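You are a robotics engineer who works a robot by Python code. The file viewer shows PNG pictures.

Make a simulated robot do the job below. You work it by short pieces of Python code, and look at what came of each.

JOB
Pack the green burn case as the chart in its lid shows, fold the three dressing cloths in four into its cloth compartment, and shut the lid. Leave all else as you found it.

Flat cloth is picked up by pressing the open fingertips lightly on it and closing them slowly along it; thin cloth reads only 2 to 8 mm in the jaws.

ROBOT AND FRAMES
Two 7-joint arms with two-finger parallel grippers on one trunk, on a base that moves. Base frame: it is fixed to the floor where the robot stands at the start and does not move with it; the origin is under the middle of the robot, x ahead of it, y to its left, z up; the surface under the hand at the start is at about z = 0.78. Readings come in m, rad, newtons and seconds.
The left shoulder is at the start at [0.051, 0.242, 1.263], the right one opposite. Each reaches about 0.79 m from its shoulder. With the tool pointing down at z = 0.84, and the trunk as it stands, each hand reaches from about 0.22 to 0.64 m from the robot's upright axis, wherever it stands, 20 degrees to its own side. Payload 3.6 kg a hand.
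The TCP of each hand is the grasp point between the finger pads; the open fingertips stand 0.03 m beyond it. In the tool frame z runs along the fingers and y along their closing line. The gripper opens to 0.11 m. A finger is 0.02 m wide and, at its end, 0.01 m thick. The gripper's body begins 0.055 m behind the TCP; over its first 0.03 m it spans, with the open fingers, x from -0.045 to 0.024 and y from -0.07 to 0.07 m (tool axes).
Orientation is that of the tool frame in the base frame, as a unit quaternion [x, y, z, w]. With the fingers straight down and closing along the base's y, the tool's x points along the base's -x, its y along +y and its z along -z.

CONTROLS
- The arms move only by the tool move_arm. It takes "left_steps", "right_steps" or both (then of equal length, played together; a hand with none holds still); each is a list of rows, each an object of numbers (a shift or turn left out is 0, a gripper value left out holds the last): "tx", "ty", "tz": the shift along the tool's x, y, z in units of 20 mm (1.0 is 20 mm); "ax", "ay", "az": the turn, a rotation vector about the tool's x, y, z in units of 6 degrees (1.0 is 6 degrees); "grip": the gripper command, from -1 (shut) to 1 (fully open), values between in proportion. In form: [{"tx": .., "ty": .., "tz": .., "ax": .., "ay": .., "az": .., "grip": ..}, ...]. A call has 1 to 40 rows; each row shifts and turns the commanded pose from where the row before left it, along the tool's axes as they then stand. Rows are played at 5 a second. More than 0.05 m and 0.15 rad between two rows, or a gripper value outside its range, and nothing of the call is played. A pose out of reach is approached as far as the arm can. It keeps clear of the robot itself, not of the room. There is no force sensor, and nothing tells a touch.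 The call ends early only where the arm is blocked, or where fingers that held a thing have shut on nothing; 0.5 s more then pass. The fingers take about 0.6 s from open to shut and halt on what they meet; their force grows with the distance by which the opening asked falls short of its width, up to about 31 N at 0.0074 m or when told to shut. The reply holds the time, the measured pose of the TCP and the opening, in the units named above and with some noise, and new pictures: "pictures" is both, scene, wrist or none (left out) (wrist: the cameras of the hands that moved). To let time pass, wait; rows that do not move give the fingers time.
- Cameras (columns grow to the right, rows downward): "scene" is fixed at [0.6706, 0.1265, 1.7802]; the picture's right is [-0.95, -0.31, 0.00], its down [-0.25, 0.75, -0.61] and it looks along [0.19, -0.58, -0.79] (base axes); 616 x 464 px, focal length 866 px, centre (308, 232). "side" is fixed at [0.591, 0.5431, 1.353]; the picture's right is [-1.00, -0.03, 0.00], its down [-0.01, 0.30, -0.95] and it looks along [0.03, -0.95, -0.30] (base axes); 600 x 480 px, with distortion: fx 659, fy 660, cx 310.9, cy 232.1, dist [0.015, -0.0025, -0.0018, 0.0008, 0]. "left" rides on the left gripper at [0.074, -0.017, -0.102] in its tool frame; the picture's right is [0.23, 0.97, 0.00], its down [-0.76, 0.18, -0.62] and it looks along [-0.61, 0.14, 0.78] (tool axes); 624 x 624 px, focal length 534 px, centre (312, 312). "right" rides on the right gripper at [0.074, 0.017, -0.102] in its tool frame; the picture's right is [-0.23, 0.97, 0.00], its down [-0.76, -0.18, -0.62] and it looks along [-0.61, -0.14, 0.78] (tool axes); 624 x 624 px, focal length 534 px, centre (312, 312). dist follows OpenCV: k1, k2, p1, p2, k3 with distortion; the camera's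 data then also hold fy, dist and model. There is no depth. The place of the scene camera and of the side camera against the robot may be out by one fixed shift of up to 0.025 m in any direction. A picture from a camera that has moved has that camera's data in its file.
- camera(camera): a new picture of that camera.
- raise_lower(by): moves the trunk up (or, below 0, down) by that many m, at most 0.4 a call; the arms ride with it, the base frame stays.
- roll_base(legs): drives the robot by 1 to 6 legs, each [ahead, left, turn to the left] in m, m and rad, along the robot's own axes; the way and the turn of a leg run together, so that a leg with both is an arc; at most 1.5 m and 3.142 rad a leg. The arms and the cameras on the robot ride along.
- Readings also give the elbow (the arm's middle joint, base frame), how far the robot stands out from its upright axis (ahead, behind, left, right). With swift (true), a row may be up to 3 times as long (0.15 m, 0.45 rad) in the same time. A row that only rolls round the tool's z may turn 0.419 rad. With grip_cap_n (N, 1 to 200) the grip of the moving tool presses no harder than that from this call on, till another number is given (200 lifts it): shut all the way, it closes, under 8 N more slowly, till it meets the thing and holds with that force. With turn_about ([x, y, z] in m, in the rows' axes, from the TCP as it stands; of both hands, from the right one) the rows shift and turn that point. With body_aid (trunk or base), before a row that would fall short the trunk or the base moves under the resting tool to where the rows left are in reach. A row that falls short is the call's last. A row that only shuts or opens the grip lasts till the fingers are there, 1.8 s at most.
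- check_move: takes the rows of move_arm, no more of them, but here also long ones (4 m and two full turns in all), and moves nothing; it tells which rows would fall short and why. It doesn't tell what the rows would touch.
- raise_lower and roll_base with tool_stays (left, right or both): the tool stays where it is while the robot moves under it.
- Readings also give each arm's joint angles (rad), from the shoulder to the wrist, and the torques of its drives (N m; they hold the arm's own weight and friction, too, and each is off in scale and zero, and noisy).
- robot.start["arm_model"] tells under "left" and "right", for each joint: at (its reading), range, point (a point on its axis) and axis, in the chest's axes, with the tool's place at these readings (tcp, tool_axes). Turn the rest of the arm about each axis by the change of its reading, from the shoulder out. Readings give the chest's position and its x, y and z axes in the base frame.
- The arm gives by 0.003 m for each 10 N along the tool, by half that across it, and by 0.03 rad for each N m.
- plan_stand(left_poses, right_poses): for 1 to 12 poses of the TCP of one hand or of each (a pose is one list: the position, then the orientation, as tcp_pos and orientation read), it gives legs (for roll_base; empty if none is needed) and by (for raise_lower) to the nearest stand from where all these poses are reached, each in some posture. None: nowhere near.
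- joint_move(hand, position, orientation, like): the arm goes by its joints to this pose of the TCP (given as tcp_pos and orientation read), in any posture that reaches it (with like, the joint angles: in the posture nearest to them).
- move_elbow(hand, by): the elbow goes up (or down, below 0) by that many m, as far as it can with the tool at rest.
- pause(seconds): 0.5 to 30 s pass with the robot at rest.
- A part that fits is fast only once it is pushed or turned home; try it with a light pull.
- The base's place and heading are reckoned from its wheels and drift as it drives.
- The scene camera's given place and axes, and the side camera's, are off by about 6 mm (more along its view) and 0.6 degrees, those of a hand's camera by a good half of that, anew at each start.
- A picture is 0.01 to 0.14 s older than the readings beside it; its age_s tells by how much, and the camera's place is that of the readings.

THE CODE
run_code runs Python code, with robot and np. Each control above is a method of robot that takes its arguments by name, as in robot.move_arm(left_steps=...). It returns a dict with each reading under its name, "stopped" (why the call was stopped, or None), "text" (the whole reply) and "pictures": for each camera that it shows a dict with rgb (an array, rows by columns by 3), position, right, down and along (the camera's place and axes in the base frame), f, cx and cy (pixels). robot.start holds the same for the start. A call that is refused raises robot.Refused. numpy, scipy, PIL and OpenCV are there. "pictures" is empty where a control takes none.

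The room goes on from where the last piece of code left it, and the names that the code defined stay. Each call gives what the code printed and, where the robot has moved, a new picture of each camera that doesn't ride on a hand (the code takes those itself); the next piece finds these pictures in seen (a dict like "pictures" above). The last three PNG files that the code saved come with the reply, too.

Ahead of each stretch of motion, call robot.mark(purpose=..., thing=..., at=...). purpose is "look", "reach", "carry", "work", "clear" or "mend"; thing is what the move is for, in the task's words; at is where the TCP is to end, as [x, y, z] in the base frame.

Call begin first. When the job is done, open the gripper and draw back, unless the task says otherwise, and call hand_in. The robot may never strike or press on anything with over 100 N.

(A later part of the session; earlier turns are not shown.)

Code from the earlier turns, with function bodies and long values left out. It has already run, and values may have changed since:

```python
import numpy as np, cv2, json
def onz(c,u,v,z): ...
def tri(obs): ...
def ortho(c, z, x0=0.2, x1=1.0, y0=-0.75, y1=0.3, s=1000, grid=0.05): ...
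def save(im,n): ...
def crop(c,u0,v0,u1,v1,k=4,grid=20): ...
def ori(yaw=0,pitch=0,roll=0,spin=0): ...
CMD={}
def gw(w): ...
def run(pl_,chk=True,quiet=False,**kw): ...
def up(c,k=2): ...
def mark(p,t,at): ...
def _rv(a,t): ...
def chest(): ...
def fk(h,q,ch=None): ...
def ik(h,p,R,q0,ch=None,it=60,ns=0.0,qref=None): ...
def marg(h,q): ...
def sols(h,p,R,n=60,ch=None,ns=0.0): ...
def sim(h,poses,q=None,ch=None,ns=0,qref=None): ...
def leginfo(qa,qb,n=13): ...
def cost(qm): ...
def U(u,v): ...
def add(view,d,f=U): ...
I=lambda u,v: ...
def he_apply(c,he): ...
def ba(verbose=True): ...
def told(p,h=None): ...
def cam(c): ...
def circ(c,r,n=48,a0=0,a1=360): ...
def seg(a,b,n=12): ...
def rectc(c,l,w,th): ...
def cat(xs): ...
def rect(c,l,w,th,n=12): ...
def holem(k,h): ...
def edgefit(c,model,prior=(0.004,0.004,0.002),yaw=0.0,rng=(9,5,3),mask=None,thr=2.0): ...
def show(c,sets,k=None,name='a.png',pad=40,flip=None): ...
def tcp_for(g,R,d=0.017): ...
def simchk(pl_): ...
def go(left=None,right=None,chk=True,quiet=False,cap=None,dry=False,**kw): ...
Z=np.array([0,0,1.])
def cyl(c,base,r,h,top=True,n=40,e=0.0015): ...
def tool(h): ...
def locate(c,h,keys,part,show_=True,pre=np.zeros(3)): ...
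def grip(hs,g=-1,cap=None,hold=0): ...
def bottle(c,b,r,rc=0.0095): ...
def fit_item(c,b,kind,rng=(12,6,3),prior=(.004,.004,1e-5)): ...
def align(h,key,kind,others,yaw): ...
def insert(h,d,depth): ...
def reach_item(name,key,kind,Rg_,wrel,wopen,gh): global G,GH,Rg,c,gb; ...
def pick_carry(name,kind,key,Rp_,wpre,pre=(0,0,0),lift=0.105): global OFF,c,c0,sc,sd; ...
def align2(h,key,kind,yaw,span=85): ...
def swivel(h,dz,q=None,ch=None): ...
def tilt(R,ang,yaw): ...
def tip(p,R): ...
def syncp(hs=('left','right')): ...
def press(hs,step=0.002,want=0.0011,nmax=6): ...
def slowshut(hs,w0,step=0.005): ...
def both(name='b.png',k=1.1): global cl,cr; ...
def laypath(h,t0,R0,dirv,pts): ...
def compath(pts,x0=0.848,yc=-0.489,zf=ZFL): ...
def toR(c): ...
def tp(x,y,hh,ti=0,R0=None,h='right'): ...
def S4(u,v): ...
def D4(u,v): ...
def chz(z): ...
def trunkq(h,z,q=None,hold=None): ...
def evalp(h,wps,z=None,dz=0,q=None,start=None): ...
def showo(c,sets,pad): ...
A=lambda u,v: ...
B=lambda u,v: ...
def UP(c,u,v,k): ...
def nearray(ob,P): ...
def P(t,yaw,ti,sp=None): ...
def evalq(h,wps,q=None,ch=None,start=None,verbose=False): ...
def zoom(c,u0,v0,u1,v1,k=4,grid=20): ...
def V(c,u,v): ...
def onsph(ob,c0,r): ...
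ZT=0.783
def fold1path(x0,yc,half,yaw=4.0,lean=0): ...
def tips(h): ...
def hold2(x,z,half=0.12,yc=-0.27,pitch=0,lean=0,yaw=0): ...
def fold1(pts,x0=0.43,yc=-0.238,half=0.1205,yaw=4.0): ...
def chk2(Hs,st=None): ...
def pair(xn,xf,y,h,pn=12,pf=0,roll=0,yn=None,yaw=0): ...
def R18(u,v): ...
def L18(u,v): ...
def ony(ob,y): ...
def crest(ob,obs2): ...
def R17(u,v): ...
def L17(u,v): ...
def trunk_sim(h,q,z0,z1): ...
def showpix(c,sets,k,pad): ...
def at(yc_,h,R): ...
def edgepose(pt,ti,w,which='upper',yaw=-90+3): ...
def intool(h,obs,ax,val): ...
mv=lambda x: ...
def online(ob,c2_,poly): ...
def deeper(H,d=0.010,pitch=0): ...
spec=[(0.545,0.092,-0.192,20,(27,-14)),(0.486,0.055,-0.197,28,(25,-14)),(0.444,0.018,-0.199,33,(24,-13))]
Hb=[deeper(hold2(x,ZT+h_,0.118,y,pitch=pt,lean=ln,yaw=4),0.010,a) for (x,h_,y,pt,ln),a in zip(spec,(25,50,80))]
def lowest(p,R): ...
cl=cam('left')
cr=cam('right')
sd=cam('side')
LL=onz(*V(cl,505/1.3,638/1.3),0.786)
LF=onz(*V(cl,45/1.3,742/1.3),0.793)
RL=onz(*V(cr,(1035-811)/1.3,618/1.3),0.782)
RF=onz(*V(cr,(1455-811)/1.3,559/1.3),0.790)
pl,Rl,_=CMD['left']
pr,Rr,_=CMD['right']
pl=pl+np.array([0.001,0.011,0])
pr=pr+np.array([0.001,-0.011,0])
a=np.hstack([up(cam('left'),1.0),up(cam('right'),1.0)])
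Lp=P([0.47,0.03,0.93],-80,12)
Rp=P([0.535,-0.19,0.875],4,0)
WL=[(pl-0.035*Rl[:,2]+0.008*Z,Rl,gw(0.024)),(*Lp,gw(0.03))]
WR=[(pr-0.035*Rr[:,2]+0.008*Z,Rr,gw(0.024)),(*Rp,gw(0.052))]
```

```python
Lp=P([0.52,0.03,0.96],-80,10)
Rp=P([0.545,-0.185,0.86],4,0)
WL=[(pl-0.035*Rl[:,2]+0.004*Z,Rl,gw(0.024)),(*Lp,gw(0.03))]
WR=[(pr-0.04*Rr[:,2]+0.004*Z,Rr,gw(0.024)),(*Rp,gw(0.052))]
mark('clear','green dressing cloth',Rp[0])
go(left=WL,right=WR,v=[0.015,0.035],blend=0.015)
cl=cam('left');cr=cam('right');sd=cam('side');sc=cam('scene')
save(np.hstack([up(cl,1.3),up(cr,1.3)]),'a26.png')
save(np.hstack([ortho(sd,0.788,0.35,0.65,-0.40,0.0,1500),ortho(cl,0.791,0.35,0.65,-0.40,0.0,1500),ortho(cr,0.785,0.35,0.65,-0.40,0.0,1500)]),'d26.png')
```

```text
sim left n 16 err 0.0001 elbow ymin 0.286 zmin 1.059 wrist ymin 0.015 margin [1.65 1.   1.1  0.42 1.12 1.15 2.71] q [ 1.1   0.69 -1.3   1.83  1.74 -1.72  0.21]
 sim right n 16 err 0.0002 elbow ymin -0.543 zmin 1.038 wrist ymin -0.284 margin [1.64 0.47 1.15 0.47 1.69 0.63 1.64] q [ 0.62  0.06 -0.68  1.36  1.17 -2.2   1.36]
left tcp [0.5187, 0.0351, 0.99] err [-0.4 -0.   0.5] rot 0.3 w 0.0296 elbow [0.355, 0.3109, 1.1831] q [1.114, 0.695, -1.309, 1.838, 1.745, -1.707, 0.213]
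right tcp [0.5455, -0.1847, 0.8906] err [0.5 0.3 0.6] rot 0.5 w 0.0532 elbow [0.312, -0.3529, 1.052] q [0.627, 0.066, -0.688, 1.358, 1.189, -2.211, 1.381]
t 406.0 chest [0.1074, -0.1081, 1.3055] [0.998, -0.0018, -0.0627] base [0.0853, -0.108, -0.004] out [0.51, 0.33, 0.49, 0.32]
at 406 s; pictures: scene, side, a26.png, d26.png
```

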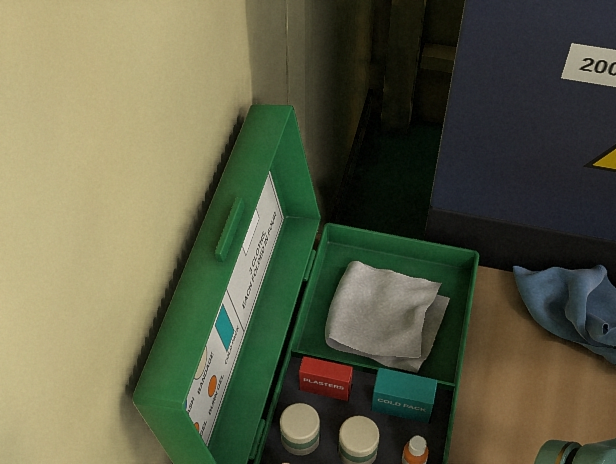

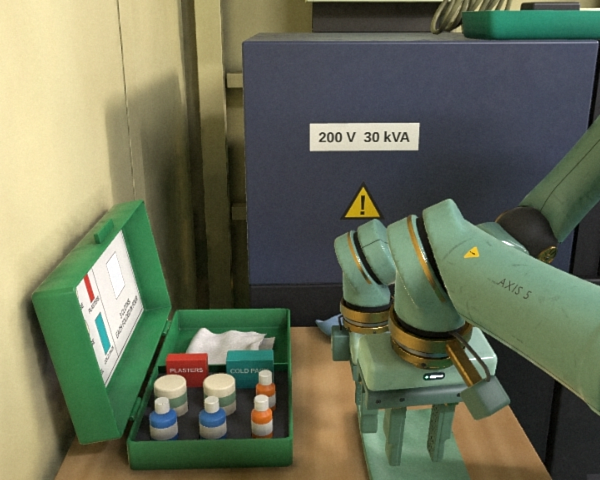

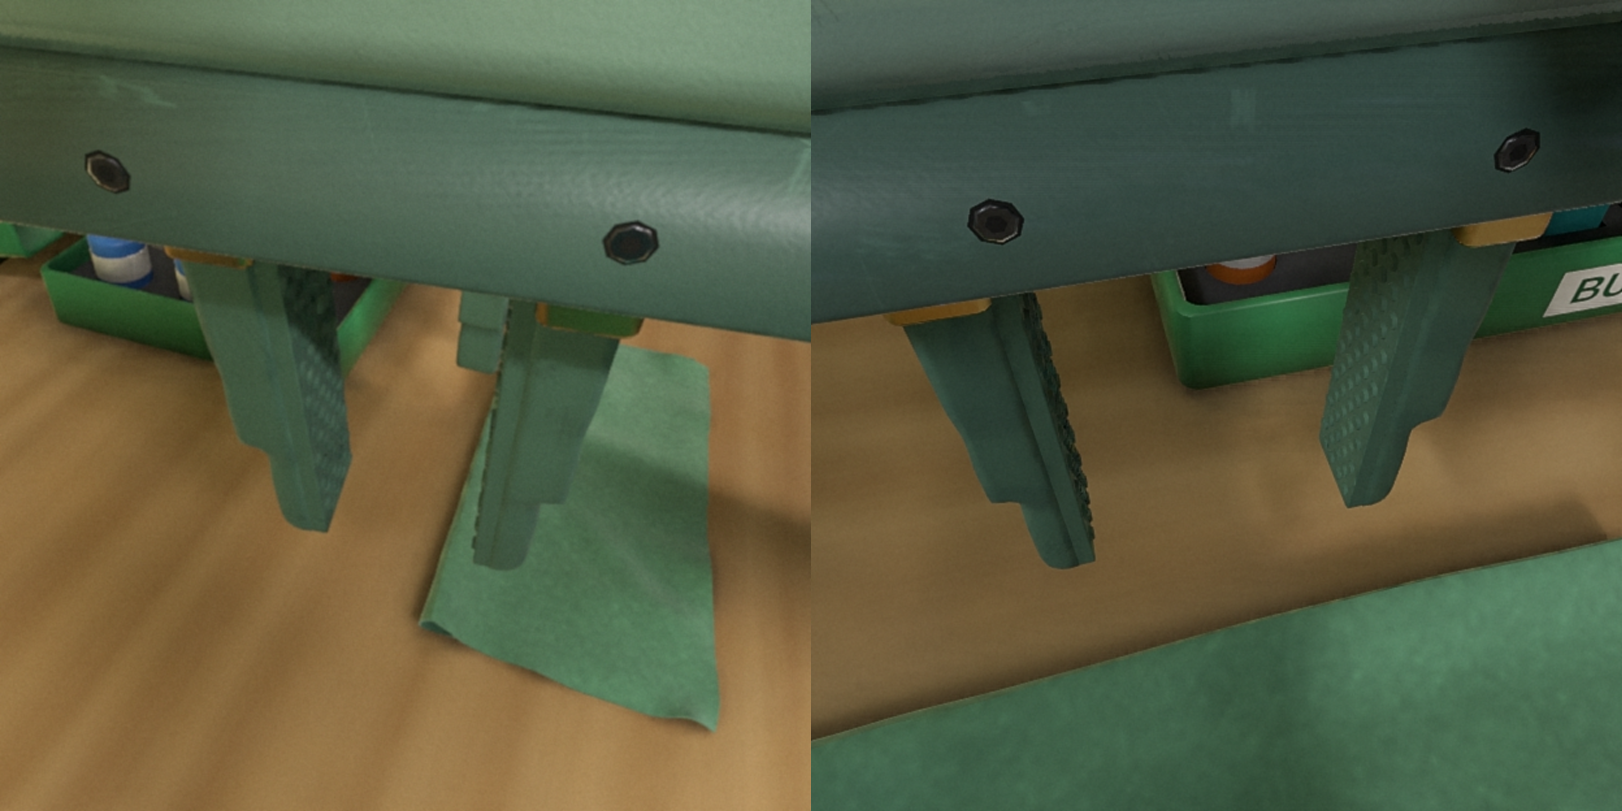

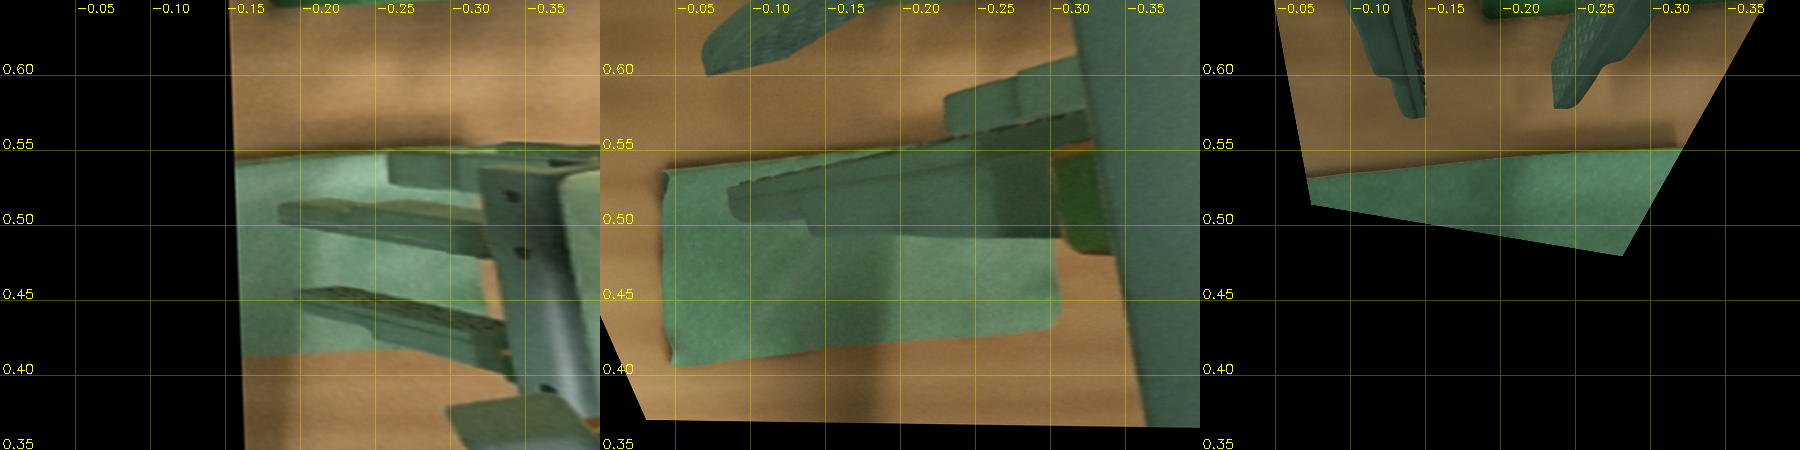

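```python
Rq=ori(4.7);t0=np.array([0.5325,-0.185,0.8096])
mark('reach','green dressing cloth',t0)
go(right=[(t0+[0,0,0.025],Rq,gw(0.056)),(t0+[0,0,-0.0015],Rq)],v=[0.025,0.012],vend=0.005)
cr=cam('right');cl=cam('left');a=np.hstack([zoom(cl,100,200,574,624,1.7,0),zoom(cr,50,200,574,624,1.7,0)])
slowshut(['right'],0.056,step=0.006)
cr=cam('right');cl=cam('left');save(np.vstack([a,np.hstack([zoom(cl,100,200,574,624,1.7,0),zoom(cr,50,200,574,624,1.7,0)])]),'a27.png')
```

```text
sim right n 6 err 0.0002 elbow ymin -0.356 zmin 1.044 wrist ymin -0.185 margin [1.73 0.47 1.78 1.12 1.72 0.72 1.67] q [ 0.59  0.07 -0.79  1.15  0.98 -1.82  1.15]
right tcp [0.5321, -0.1849, 0.8098] err [-0.4  0.1  1.7] rot 0.4 w 0.0562 elbow [0.3, -0.3511, 1.043] q [0.581, 0.068, -0.777, 1.162, 0.981, -1.834, 1.162]
t 407.5 chest [0.107, -0.1082, 1.3056] [0.998, -0.0018, -0.0624] base [0.0853, -0.108, -0.004] out [0.5, 0.33, 0.49, 0.32]
shut [0.003] None 415.7
at 416 s; pictures: scene, side, a27.png
```

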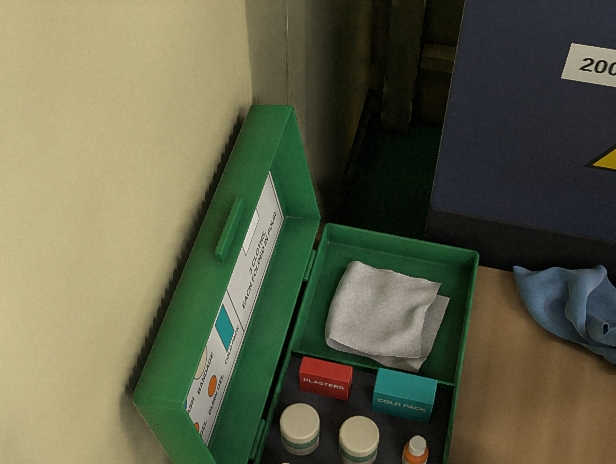

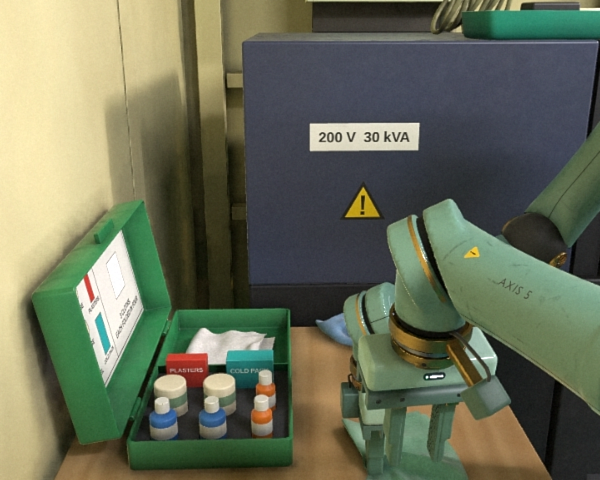

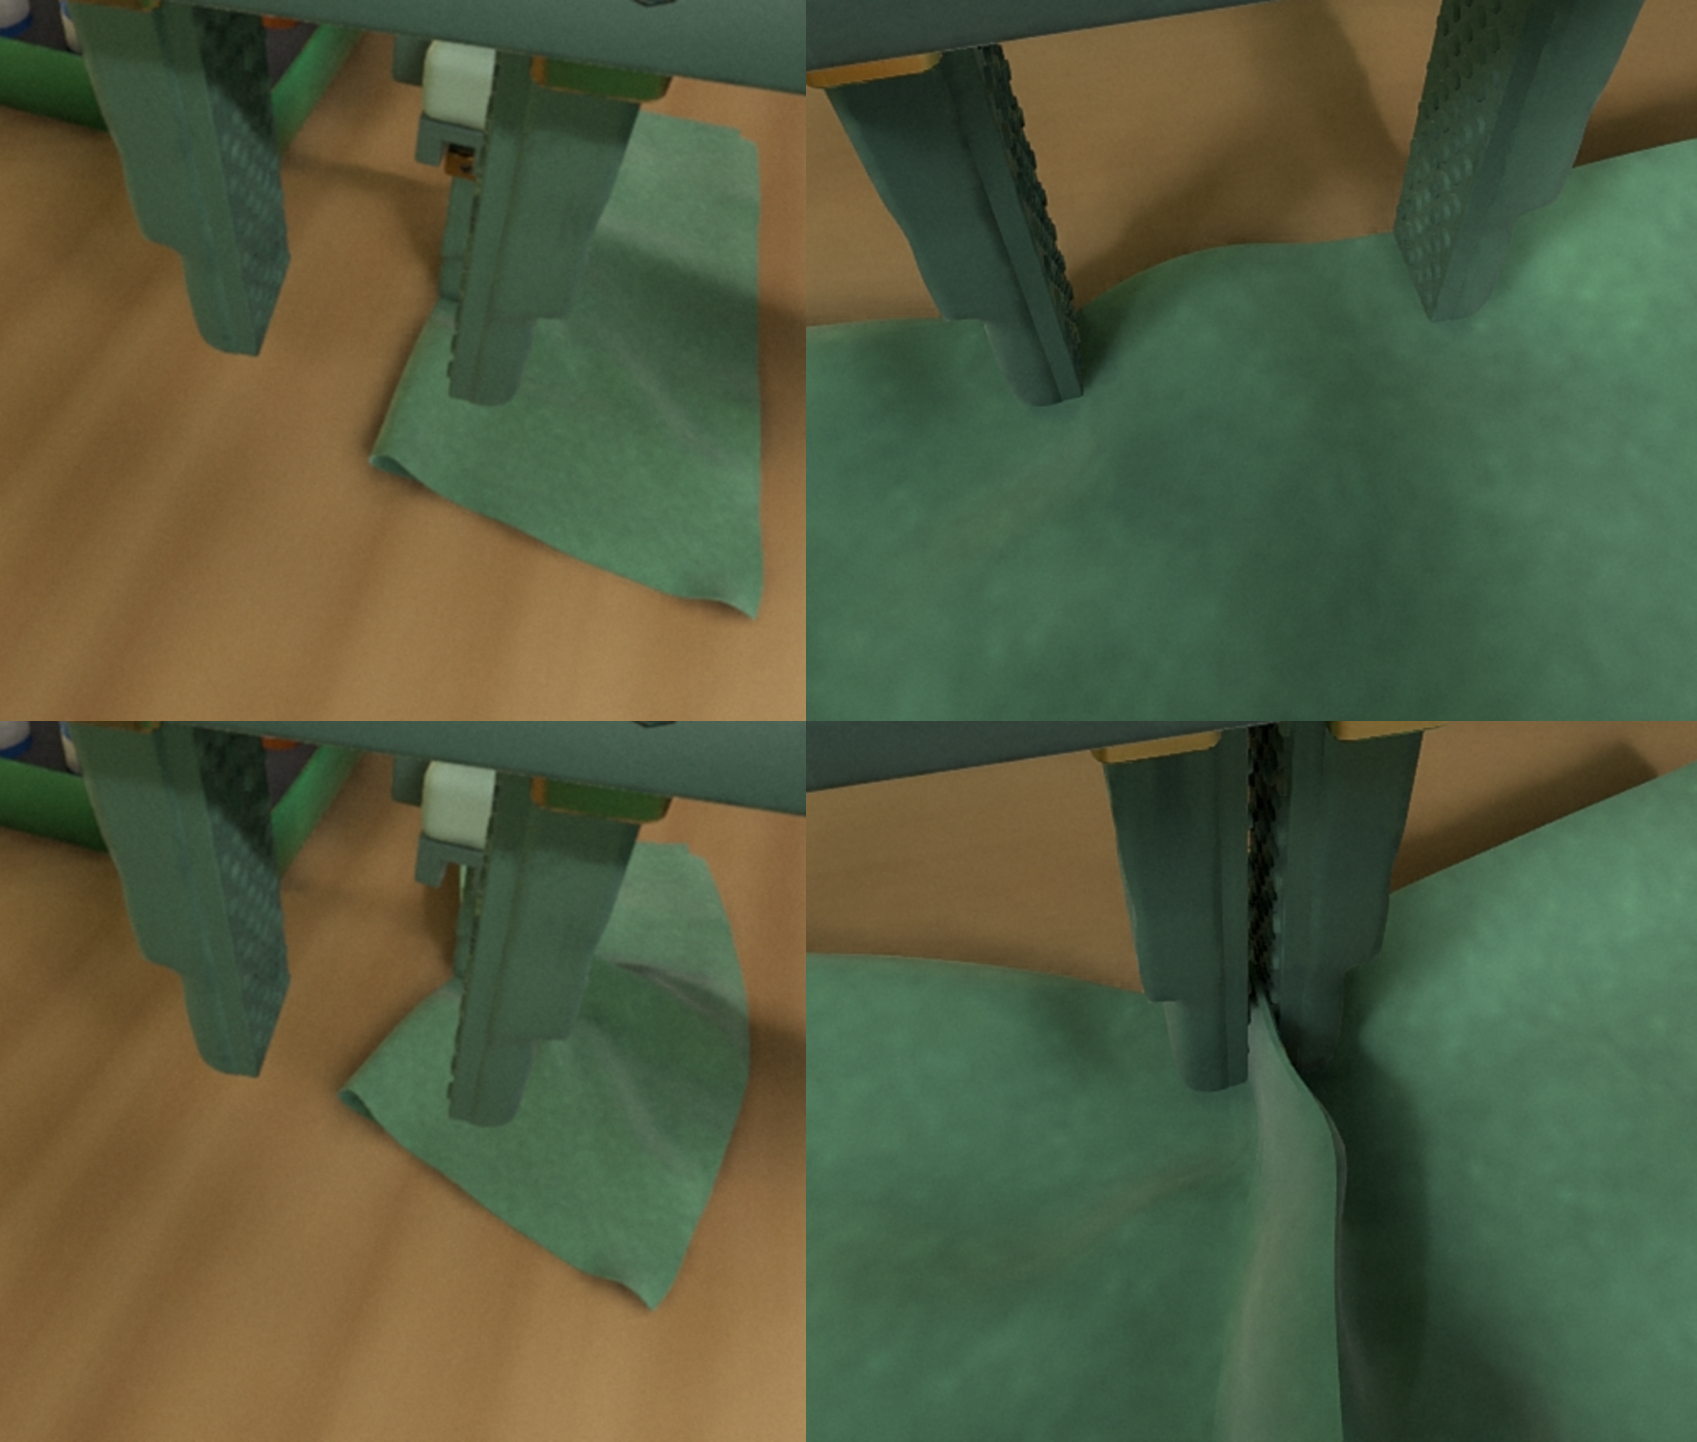

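```python
mark('work','green dressing cloth',t0+[-0.004,0,0.055])
go(right=[(t0+[-0.004,-0.0003,0.055],Rq)],v=0.02)
cr=cam('right');cl=cam('left');sd=cam('side')
save(np.hstack([zoom(cl,100,200,624,624,1.7,50),zoom(cr,0,200,624,624,1.7,50)]),'a28.png')
save(crop(sd,320,340,500,480,k=5),'c28.png')
```

```text
sim right n 4 err 0.0 elbow ymin -0.358 zmin 1.042 wrist ymin -0.185 margin [1.72 0.48 1.8  1.14 1.75 0.75 1.68] q [ 0.57  0.09 -0.71  1.37  1.11 -2.11  1.32]
right tcp [0.5287, -0.1852, 0.8661] err [0.2 0.1 1.5] rot 0.4 w 0.003 elbow [0.299, -0.36, 1.0429] q [0.574, 0.094, -0.728, 1.377, 1.131, -2.121, 1.342]
t 417.1 chest [0.1072, -0.1081, 1.3057] [0.998, -0.0018, -0.0626] base [0.0853, -0.108, -0.004] out [0.5, 0.33, 0.49, 0.32]
at 417 s; pictures: scene, side, a28.png, c28.png
```

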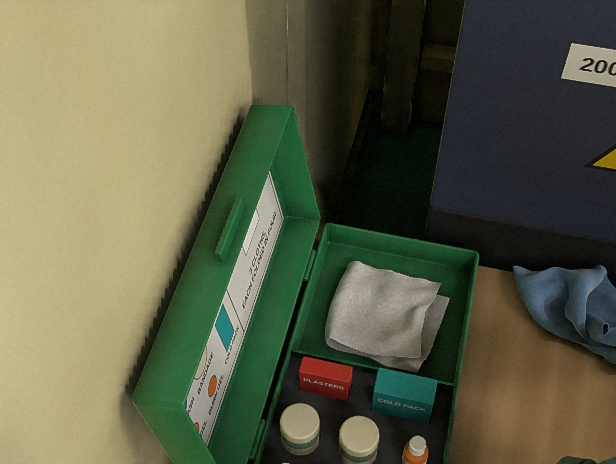

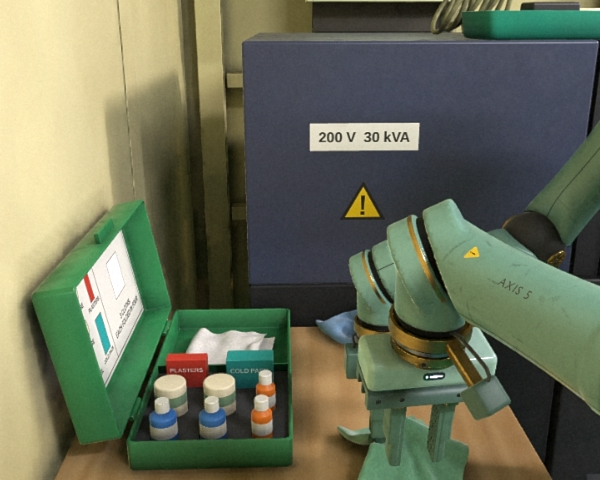

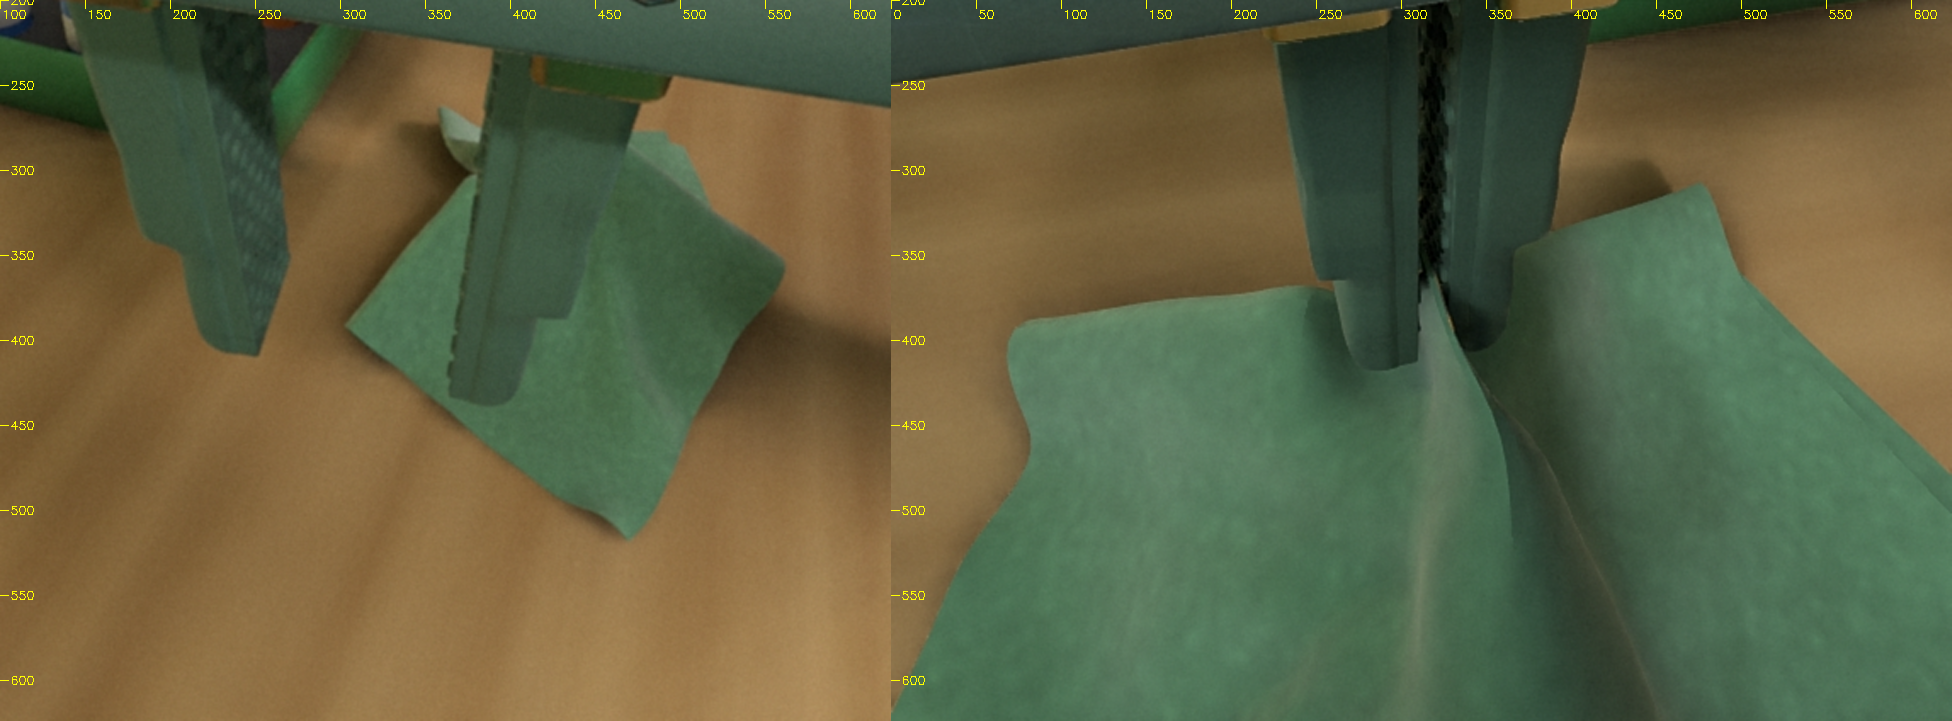

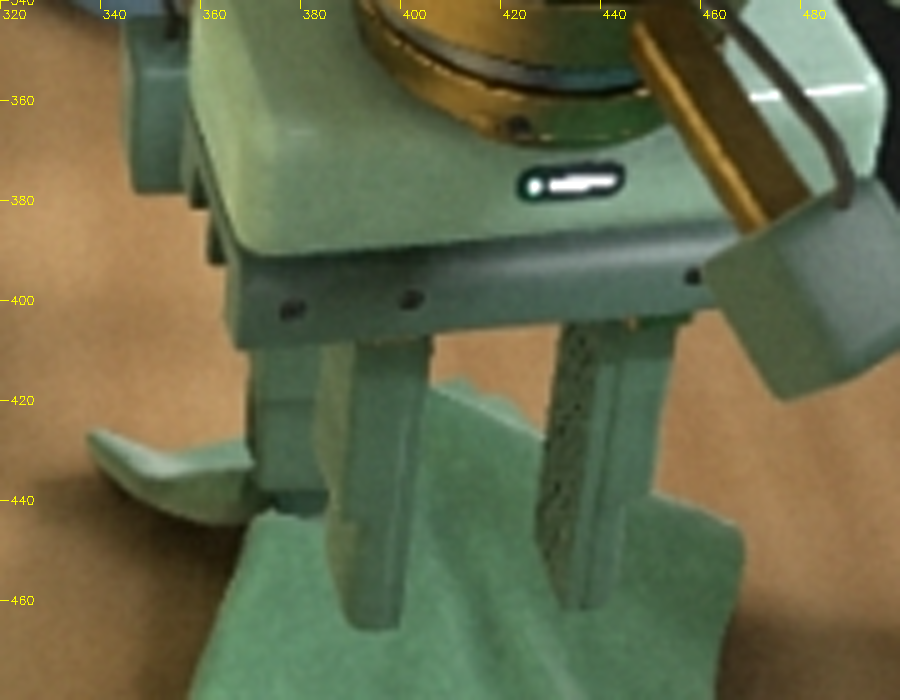

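```python
print('ridge end',tri([V(cl,562,355),(sd,468,446)]),'left fold corner',tri([V(cl,303,392),V(cr,74,392)]),'right fold corner',tri([V(cl,358,263),V(cr,478,308),(sd,337.5,426)]))
mark('reach','green dressing cloth',[0.485,-0.19,0.815])
grip('right',gw(0.056))
Rq2=tilt(ori(4.7),12,4.7)
go(right=[(tip([0.495,-0.188,0.868],Rq2),Rq2)],v=0.02)
cr=cam('right');cl=cam('left');sd=cam('side')
save(np.hstack([zoom(cl,200,200,624,624,1.9,50),zoom(cr,0,200,624,624,1.9,50)]),'a29.png')
save(crop(sd,320,340,500,480,k=5),'c29.png')
```

```text
ridge end (array([ 0.4277, -0.1336,  0.8589]), [0.0013, 0.0013]) left fold corner (array([ 0.5716, -0.0996,  0.7872]), [0.004, 0.004]) right fold corner (array([ 0.5865, -0.2668,  0.7877]), [0.0064, 0.0031, 0.0051])
grip [0.0555] t 417.9 None
 sim right n 4 err 0.0 elbow ymin -0.395 zmin 1.022 wrist ymin -0.192 margin [1.57 0.52 1.79 0.73 1.76 0.73 1.54] q [ 0.42  0.21 -0.78  1.78  1.   -2.14  1.47]
right tcp [0.4876, -0.188, 0.8983] err [-1.2  0.5  1. ] rot 0.4 w 0.0555 elbow [0.2519, -0.393, 1.0211] q [0.412, 0.204, -0.771, 1.791, 1.009, -2.159, 1.482]
t 419.2 chest [0.1072, -0.1082, 1.3057] [0.998, -0.0018, -0.0625] base [0.0854, -0.108, -0.004] out [0.49, 0.33, 0.49, 0.35]
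at 419 s; pictures: scene, side, a29.png, c29.png
```

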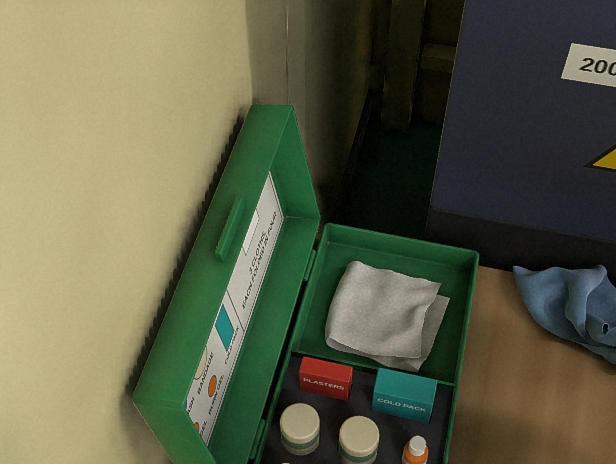

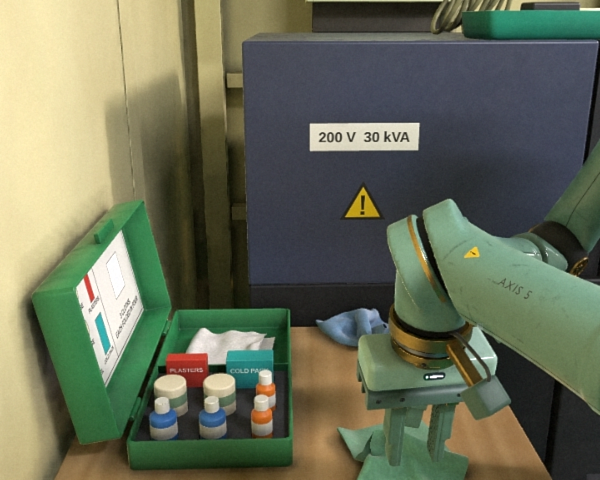

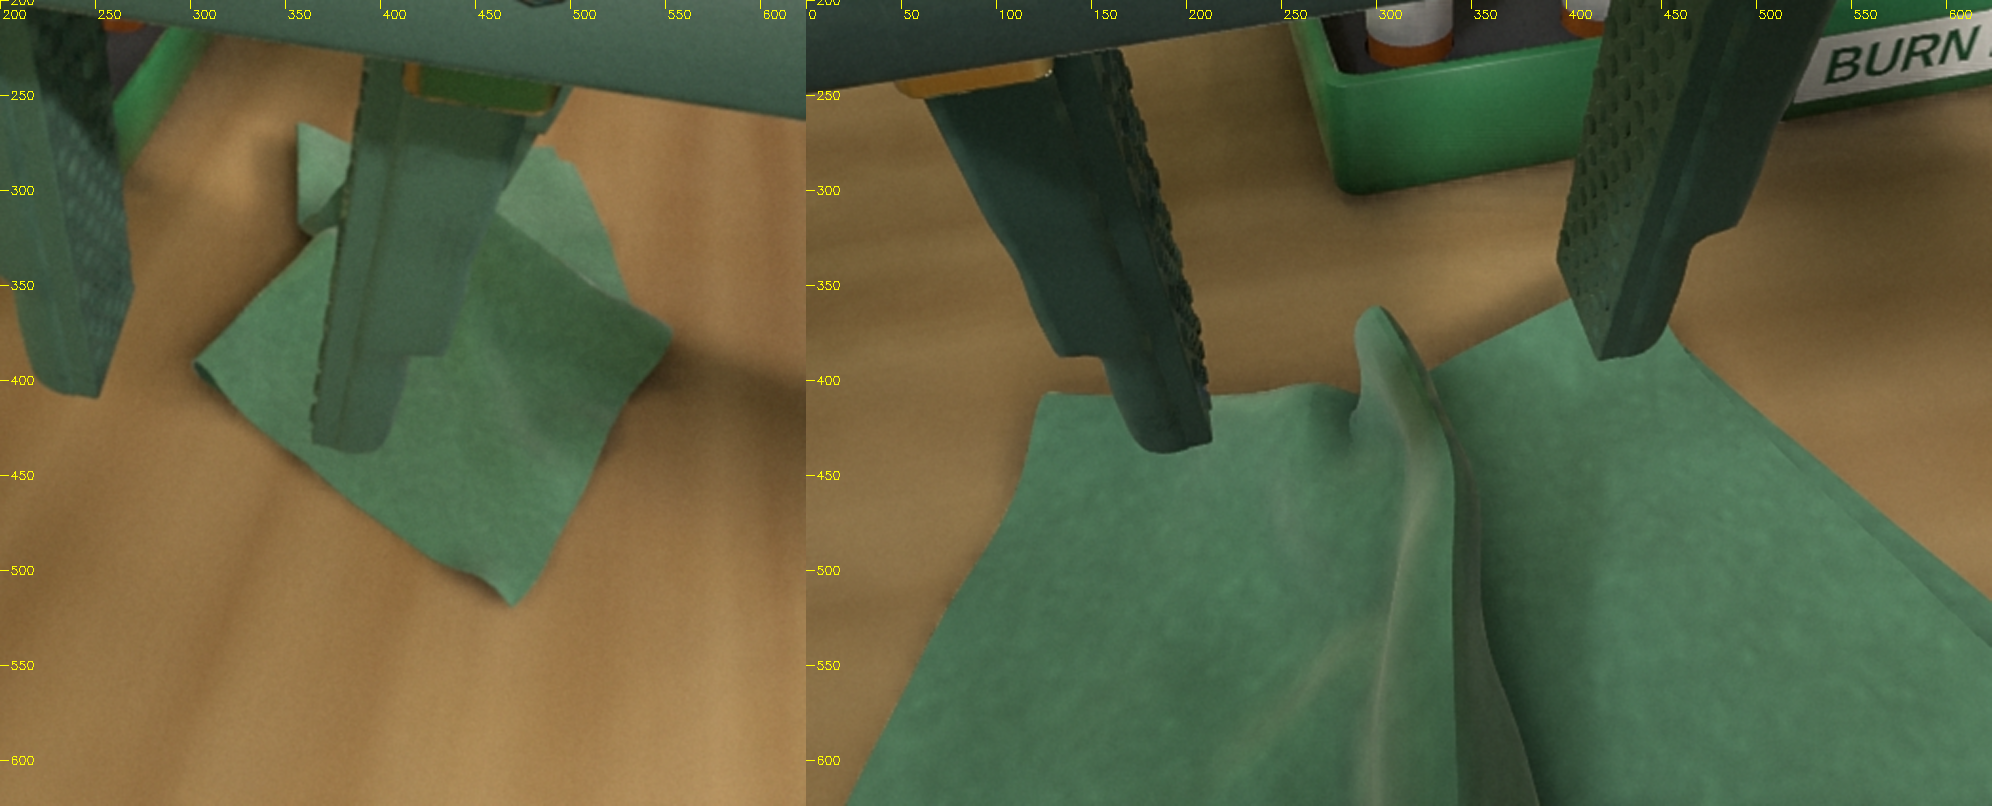

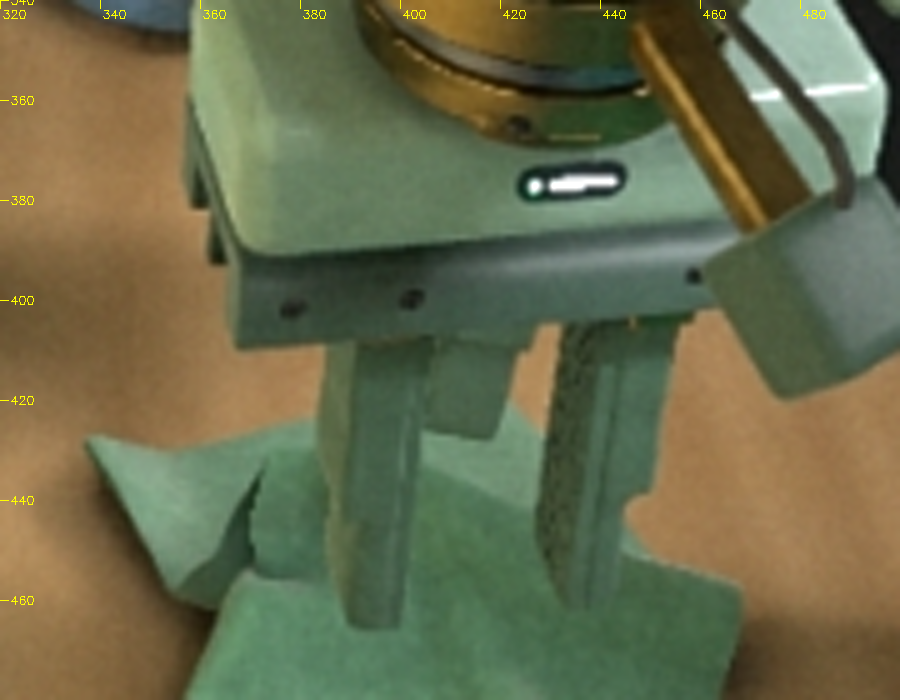

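```python
line=[V(cr,300,362),V(cr,330,410),V(cr,341,460),V(cr,340,540),V(cr,343,622)]
for uv in ((374,431),(404,433),(415,436),(427,442),(446,451),(468,458)): print(uv,crest((sd,*uv),line),ony((sd,*uv),-0.19).round(3))
for uv in ((462,310),(490,333),(520,352),(552,372)): print('L',uv,crest(V(cl,*uv),line),ony(V(cl,*uv),-0.19).round(3))
for n,ob,z in (('L near',V(cl,470,518),0.788),('L fold',V(cl,302,391),0.792),('R fold',V(cl,357,265),0.80),('R near',V(cl,500,285),0.788)): print(n,onz(*ob,z).round(3))
save(np.hstack([ortho(sd,0.788,0.35,0.65,-0.40,0.0,1500),ortho(cl,0.791,0.35,0.65,-0.40,0.0,1500),ortho(cr,0.785,0.35,0.65,-0.40,0.0,1500)]),'d30.png')
save(np.clip(zoom(cr,200,330,460,624,3.5,20).astype(float)*1.5,0,255).astype(np.uint8),'e30.png')
```

```text
(374, 431) (array([ 0.5359, -0.1892,  0.8371]), 0.0017) [ 0.537 -0.19   0.838]
(404, 433) (array([ 0.4966, -0.1959,  0.832 ]), 0.0) [ 0.497 -0.19   0.836]
(415, 436) (array([ 0.4824, -0.1938,  0.8294]), 0.0002) [ 0.483 -0.19   0.832]
(427, 442) (array([ 0.4665, -0.1907,  0.8227]), 0.0001) [ 0.467 -0.19   0.823]
(446, 451) (array([ 0.4457, -0.1862,  0.8153]), 0.0045) [ 0.441 -0.19   0.81 ]
(468, 458) (array([ 0.431 , -0.1793,  0.8196]), 0.0184) [ 0.411 -0.19   0.8  ]
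L (462, 310) (array([ 0.4903, -0.1953,  0.8215]), 0.0001) [ 0.49  -0.19   0.826]
L (490, 333) (array([ 0.4667, -0.1908,  0.8116]), 0.0) [ 0.467 -0.19   0.812]
L (520, 352) (array([ 0.4476, -0.1865,  0.8093]), 0.0048) [ 0.443 -0.19   0.803]
L (552, 372) (array([ 0.4348, -0.1801,  0.8149]), 0.0165) [ 0.417 -0.19   0.793]
L near [ 0.451 -0.057  0.788]
L fold [ 0.575 -0.099  0.792]
R fold [ 0.586 -0.242  0.8  ]
R near [ 0.467 -0.285  0.788]
at 419 s; pictures: d30.png, e30.png
```

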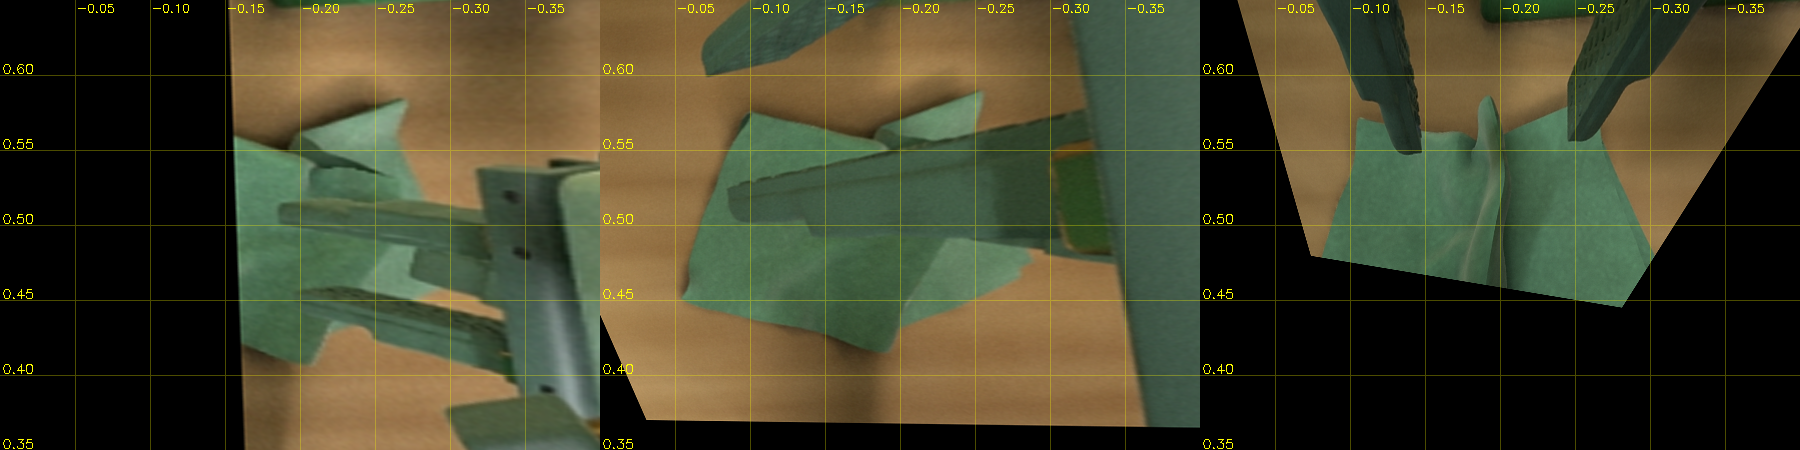

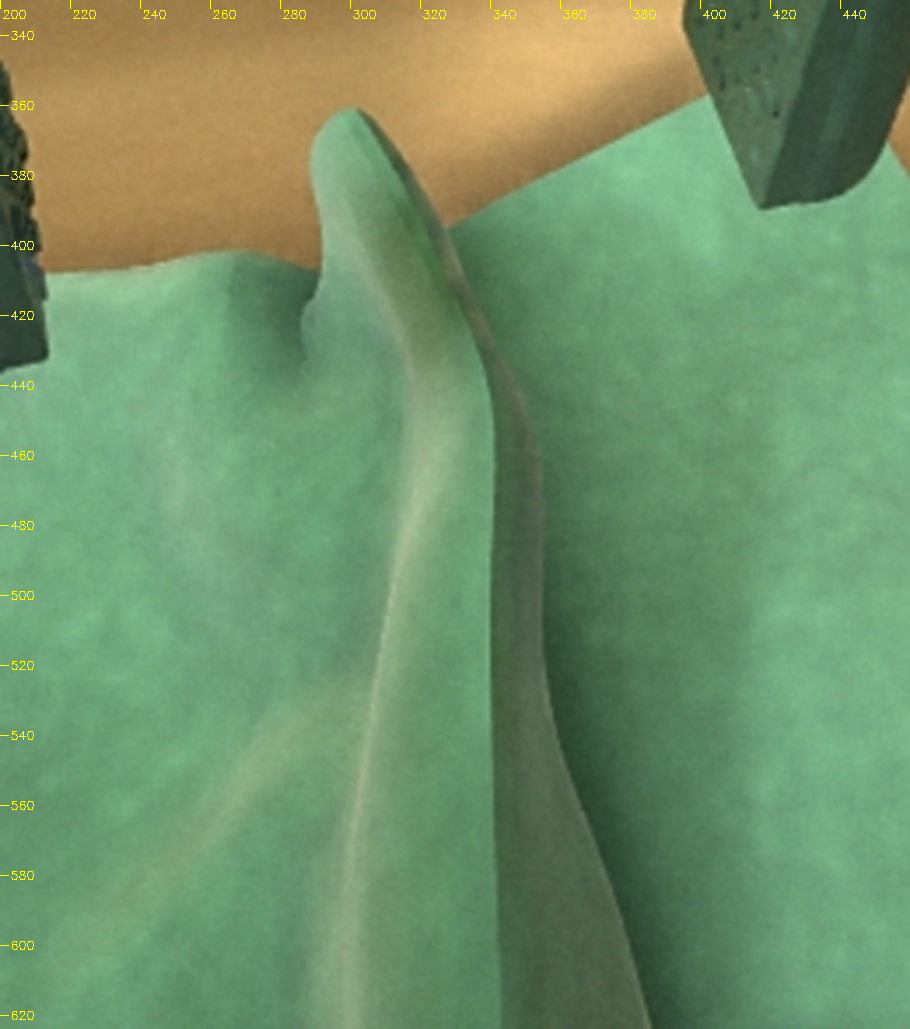

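```python
Rq3=tilt(ori(2),13,2);t=np.array([0.486,-0.1865,0.7796+0.0055])
go(right=[(tip(t-0.04*Rq3[:,2],Rq3),Rq3,gw(0.056)),(tip(t,Rq3),Rq3)],v=0.02,vend=0.006)
cr=cam('right');cl=cam('left');a=np.hstack([zoom(cl,200,200,624,624,1.7,0),zoom(cr,50,200,574,624,1.7,0)])
slowshut(['right'],0.056,step=0.008)
mark('work','green dressing cloth',t+[0,0,0.16])
go(right=[(tip(t+[0,0,0.075],tilt(ori(2),5,2)),tilt(ori(2),5,2))],v=0.02)
cr=cam('right');cl=cam('left');save(np.vstack([a,np.hstack([zoom(cl,200,200,624,624,1.7,0),zoom(cr,50,200,574,624,1.7,0)])]),'a31.png')
sd=cam('side');save(crop(sd,330,340,490,480,k=5),'c31.png')
```

```text
sim right n 6 err 0.0002 elbow ymin -0.402 zmin 1.016 wrist ymin -0.191 margin [1.51 0.62 1.68 0.74 1.9  0.78 1.54] q [ 0.38  0.23 -0.89  1.58  0.76 -1.74  1.37]
right tcp [0.4789, -0.1861, 0.8155] err [-0.4  0.6  1.2] rot 0.5 w 0.0555 elbow [0.238, -0.3968, 1.0159] q [0.372, 0.222, -0.874, 1.581, 0.761, -1.768, 1.372]
t 420.6 chest [0.1072, -0.1081, 1.3057] [0.998, -0.0018, -0.0625] base [0.0853, -0.108, -0.004] out [0.49, 0.33, 0.49, 0.36]
shut [0.0027] None 423.8
 sim right n 5 err 0.0 elbow ymin -0.396 zmin 1.017 wrist ymin -0.188 margin [1.53 0.54 1.71 0.81 1.75 0.59 1.47] q [ 0.42  0.14 -0.72  1.7   1.11 -2.27  1.53]
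right tcp [0.4834, -0.1862, 0.8913] err [0.  0.4 1.3] rot 0.2 w 0.0027 elbow [0.2581, -0.3771, 1.0209] q [0.426, 0.148, -0.724, 1.707, 1.134, -2.283, 1.557]
t 425.3 chest [0.1075, -0.1083, 1.3052] [0.998, -0.0018, -0.0628] base [0.0853, -0.108, -0.004] out [0.49, 0.33, 0.49, 0.33]
at 425 s; pictures: scene, side, a31.png, c31.png
```

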